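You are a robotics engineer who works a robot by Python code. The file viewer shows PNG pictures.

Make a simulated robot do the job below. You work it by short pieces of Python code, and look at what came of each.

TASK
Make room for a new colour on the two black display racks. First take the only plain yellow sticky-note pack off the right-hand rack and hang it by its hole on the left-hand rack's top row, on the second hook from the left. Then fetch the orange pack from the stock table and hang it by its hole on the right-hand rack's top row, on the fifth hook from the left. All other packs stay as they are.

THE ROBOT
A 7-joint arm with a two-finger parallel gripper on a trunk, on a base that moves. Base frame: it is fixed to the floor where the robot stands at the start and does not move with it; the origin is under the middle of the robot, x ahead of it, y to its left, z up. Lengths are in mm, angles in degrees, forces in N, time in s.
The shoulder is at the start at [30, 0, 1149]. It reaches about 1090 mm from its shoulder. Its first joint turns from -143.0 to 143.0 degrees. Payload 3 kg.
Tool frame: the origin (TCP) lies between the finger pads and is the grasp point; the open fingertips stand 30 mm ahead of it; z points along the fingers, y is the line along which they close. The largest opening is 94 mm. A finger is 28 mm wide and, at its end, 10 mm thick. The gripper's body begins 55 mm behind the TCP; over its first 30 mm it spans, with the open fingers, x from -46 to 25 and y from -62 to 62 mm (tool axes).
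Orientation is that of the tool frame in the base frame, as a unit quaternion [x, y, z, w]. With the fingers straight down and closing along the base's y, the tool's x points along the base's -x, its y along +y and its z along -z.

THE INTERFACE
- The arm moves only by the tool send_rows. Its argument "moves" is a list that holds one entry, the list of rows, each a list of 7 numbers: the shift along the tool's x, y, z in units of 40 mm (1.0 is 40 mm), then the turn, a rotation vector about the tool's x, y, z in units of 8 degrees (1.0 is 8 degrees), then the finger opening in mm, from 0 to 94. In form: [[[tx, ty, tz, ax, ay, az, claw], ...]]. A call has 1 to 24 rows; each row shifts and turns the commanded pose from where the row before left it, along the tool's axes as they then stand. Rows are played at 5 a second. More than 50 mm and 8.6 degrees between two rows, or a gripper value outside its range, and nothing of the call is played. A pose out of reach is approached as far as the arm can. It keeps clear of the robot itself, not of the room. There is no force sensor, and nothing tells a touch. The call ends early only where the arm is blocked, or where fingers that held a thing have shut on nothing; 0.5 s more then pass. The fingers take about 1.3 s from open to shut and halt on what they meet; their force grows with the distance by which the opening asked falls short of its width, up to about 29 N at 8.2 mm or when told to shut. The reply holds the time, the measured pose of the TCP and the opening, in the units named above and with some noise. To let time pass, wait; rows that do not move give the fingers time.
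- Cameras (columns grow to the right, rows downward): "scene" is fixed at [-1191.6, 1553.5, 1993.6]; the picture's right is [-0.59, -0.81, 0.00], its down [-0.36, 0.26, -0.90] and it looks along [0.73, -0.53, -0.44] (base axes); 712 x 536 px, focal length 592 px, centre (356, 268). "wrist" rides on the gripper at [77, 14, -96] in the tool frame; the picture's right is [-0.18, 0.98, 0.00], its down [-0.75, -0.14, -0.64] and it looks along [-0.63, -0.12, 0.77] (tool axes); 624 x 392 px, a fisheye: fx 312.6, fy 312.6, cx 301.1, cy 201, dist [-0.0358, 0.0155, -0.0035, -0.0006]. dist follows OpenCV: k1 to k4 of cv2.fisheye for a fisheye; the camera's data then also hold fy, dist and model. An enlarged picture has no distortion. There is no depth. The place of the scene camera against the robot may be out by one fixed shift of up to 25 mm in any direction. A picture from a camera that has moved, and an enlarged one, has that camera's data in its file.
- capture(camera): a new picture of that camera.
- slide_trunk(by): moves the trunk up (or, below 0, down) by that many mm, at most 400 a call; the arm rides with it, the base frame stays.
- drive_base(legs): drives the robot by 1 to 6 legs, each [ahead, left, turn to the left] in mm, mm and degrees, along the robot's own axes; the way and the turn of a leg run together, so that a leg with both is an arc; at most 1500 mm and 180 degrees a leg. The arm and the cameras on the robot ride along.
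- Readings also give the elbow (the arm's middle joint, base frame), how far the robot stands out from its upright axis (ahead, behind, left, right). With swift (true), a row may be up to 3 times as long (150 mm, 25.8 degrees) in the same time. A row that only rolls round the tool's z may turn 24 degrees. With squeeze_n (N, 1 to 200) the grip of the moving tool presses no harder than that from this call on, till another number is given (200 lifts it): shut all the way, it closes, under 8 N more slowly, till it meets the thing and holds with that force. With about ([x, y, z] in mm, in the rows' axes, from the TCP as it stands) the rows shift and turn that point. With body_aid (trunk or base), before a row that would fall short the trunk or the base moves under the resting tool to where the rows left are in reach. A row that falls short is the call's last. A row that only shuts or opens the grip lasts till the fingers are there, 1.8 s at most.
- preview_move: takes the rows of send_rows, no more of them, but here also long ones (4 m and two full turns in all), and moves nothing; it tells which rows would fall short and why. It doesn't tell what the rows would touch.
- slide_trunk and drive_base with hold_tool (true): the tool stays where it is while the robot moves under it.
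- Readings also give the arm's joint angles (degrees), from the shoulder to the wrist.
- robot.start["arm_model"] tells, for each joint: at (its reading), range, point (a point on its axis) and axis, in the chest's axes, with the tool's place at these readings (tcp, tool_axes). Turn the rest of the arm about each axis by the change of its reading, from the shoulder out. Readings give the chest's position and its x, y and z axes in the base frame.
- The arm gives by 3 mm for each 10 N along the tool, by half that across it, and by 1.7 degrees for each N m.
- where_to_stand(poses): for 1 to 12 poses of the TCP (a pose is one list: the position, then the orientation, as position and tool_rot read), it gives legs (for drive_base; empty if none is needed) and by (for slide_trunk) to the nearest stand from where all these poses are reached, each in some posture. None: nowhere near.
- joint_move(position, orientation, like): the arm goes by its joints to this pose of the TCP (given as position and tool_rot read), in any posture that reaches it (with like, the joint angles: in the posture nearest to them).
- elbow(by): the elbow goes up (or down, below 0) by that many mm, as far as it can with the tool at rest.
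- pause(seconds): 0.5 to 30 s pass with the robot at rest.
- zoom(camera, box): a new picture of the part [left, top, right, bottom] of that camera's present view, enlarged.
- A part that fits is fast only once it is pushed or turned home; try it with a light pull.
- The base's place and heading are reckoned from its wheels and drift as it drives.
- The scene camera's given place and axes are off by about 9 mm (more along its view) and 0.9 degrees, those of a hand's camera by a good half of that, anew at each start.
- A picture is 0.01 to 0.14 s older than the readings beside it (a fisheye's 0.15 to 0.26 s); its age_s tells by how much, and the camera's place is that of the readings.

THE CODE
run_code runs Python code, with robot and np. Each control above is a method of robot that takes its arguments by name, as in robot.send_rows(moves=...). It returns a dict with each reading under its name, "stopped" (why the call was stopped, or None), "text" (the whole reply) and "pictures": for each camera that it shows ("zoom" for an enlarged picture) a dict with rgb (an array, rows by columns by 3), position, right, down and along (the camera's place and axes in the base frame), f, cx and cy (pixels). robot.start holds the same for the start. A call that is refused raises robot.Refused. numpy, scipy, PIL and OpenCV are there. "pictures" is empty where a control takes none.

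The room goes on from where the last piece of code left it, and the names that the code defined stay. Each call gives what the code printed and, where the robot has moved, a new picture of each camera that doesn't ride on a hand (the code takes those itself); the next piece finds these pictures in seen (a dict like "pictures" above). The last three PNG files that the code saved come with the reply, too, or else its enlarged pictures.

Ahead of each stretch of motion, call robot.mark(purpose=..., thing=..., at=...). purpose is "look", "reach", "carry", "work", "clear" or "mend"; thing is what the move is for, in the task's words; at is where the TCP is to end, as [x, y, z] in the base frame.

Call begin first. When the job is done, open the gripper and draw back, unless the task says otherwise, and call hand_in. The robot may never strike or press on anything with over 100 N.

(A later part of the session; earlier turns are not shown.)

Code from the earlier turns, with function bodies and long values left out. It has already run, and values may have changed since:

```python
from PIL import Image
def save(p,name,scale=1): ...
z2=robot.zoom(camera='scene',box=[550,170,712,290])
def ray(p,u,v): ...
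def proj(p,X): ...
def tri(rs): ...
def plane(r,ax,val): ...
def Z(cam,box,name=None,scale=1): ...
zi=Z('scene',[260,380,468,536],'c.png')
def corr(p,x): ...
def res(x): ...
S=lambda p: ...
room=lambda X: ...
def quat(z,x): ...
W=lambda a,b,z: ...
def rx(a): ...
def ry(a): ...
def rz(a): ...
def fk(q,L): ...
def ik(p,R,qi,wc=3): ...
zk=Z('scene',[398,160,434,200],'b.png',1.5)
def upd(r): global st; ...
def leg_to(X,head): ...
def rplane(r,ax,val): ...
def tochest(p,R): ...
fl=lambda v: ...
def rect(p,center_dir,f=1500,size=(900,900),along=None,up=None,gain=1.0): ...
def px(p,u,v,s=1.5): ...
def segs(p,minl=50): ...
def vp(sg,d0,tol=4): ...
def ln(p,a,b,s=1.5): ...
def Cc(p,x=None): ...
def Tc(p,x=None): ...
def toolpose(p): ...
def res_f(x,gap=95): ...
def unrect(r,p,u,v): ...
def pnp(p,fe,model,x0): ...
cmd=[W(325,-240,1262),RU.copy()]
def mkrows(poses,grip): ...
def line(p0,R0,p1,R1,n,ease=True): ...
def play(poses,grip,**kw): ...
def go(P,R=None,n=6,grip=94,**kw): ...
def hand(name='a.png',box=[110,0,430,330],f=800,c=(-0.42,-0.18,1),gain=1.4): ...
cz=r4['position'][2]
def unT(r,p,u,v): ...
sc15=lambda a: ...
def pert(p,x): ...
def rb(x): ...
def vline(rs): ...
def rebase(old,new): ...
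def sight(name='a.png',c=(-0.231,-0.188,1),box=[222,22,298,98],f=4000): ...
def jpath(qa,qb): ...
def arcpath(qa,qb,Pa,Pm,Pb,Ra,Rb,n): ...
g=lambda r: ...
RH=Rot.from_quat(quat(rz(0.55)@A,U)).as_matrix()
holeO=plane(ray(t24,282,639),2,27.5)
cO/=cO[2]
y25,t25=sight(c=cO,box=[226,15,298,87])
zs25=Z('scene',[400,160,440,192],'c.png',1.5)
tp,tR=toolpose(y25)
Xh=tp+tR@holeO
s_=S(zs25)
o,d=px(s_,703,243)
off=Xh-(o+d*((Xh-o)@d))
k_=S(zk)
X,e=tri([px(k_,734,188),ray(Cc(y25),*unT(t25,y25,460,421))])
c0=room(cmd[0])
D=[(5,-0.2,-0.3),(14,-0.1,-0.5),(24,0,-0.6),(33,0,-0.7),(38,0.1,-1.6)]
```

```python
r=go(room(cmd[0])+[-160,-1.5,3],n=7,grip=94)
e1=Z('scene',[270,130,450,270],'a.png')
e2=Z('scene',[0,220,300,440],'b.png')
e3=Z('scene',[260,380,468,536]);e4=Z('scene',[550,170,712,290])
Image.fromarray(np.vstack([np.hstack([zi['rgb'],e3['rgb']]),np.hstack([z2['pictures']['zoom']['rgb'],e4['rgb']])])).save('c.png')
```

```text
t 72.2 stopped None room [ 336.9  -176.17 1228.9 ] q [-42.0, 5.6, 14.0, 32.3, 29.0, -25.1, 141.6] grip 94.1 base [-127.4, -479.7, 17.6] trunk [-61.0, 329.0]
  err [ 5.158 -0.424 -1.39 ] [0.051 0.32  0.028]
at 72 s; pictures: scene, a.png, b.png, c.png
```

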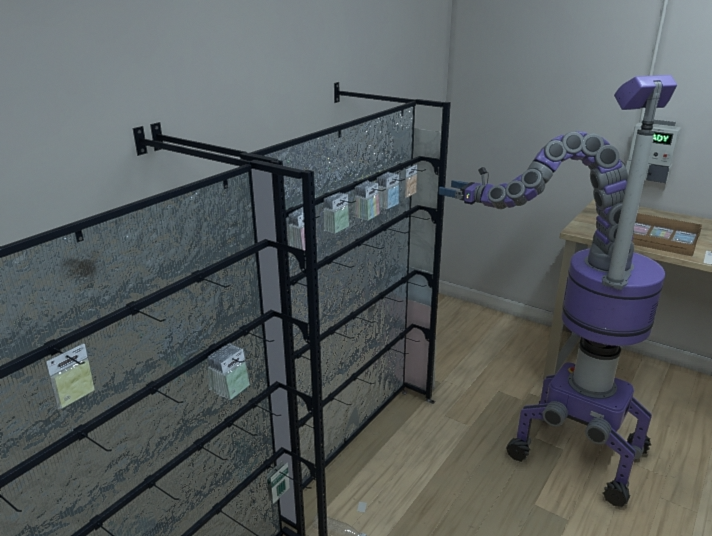

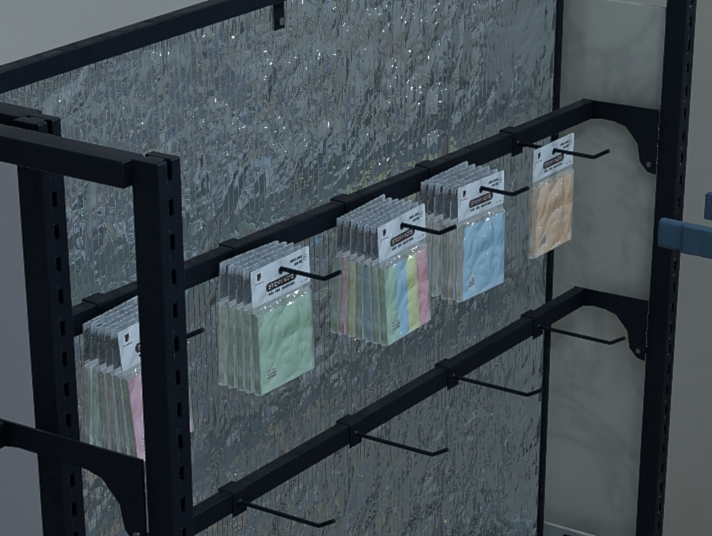

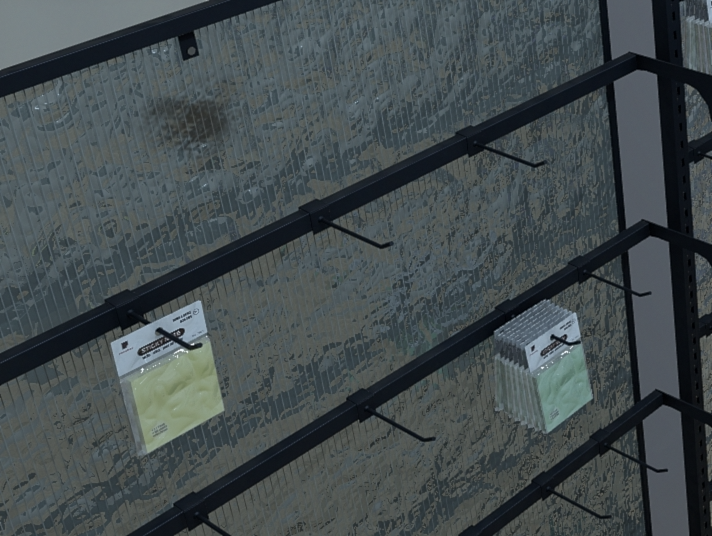

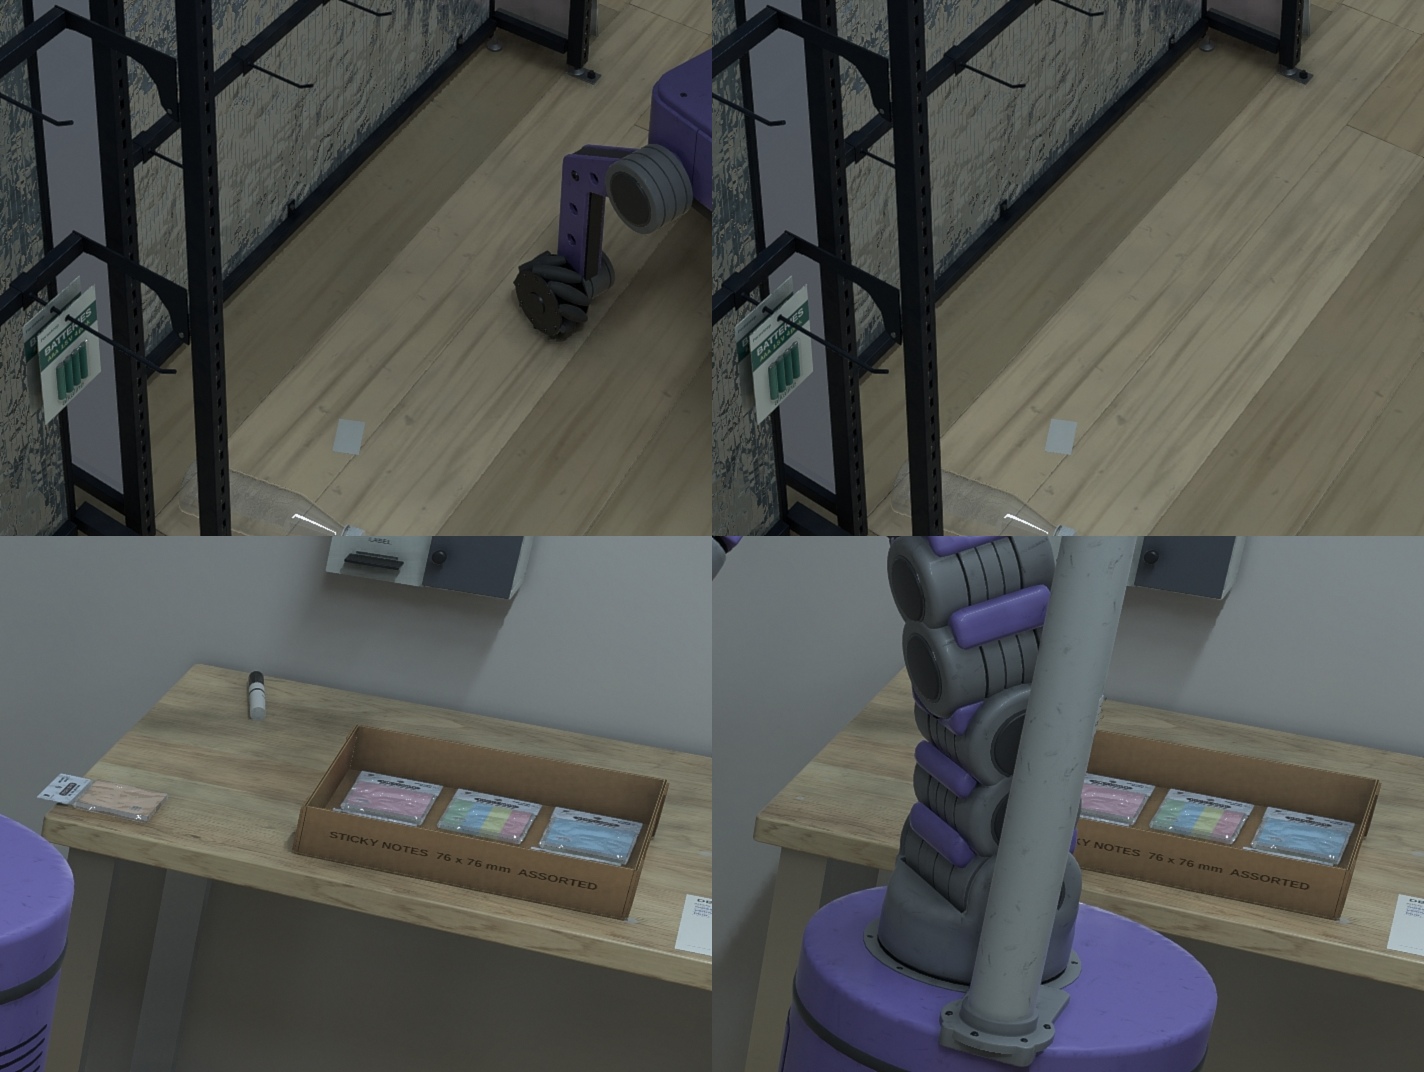

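Request:
hand_in()

```text
Handed in.
```

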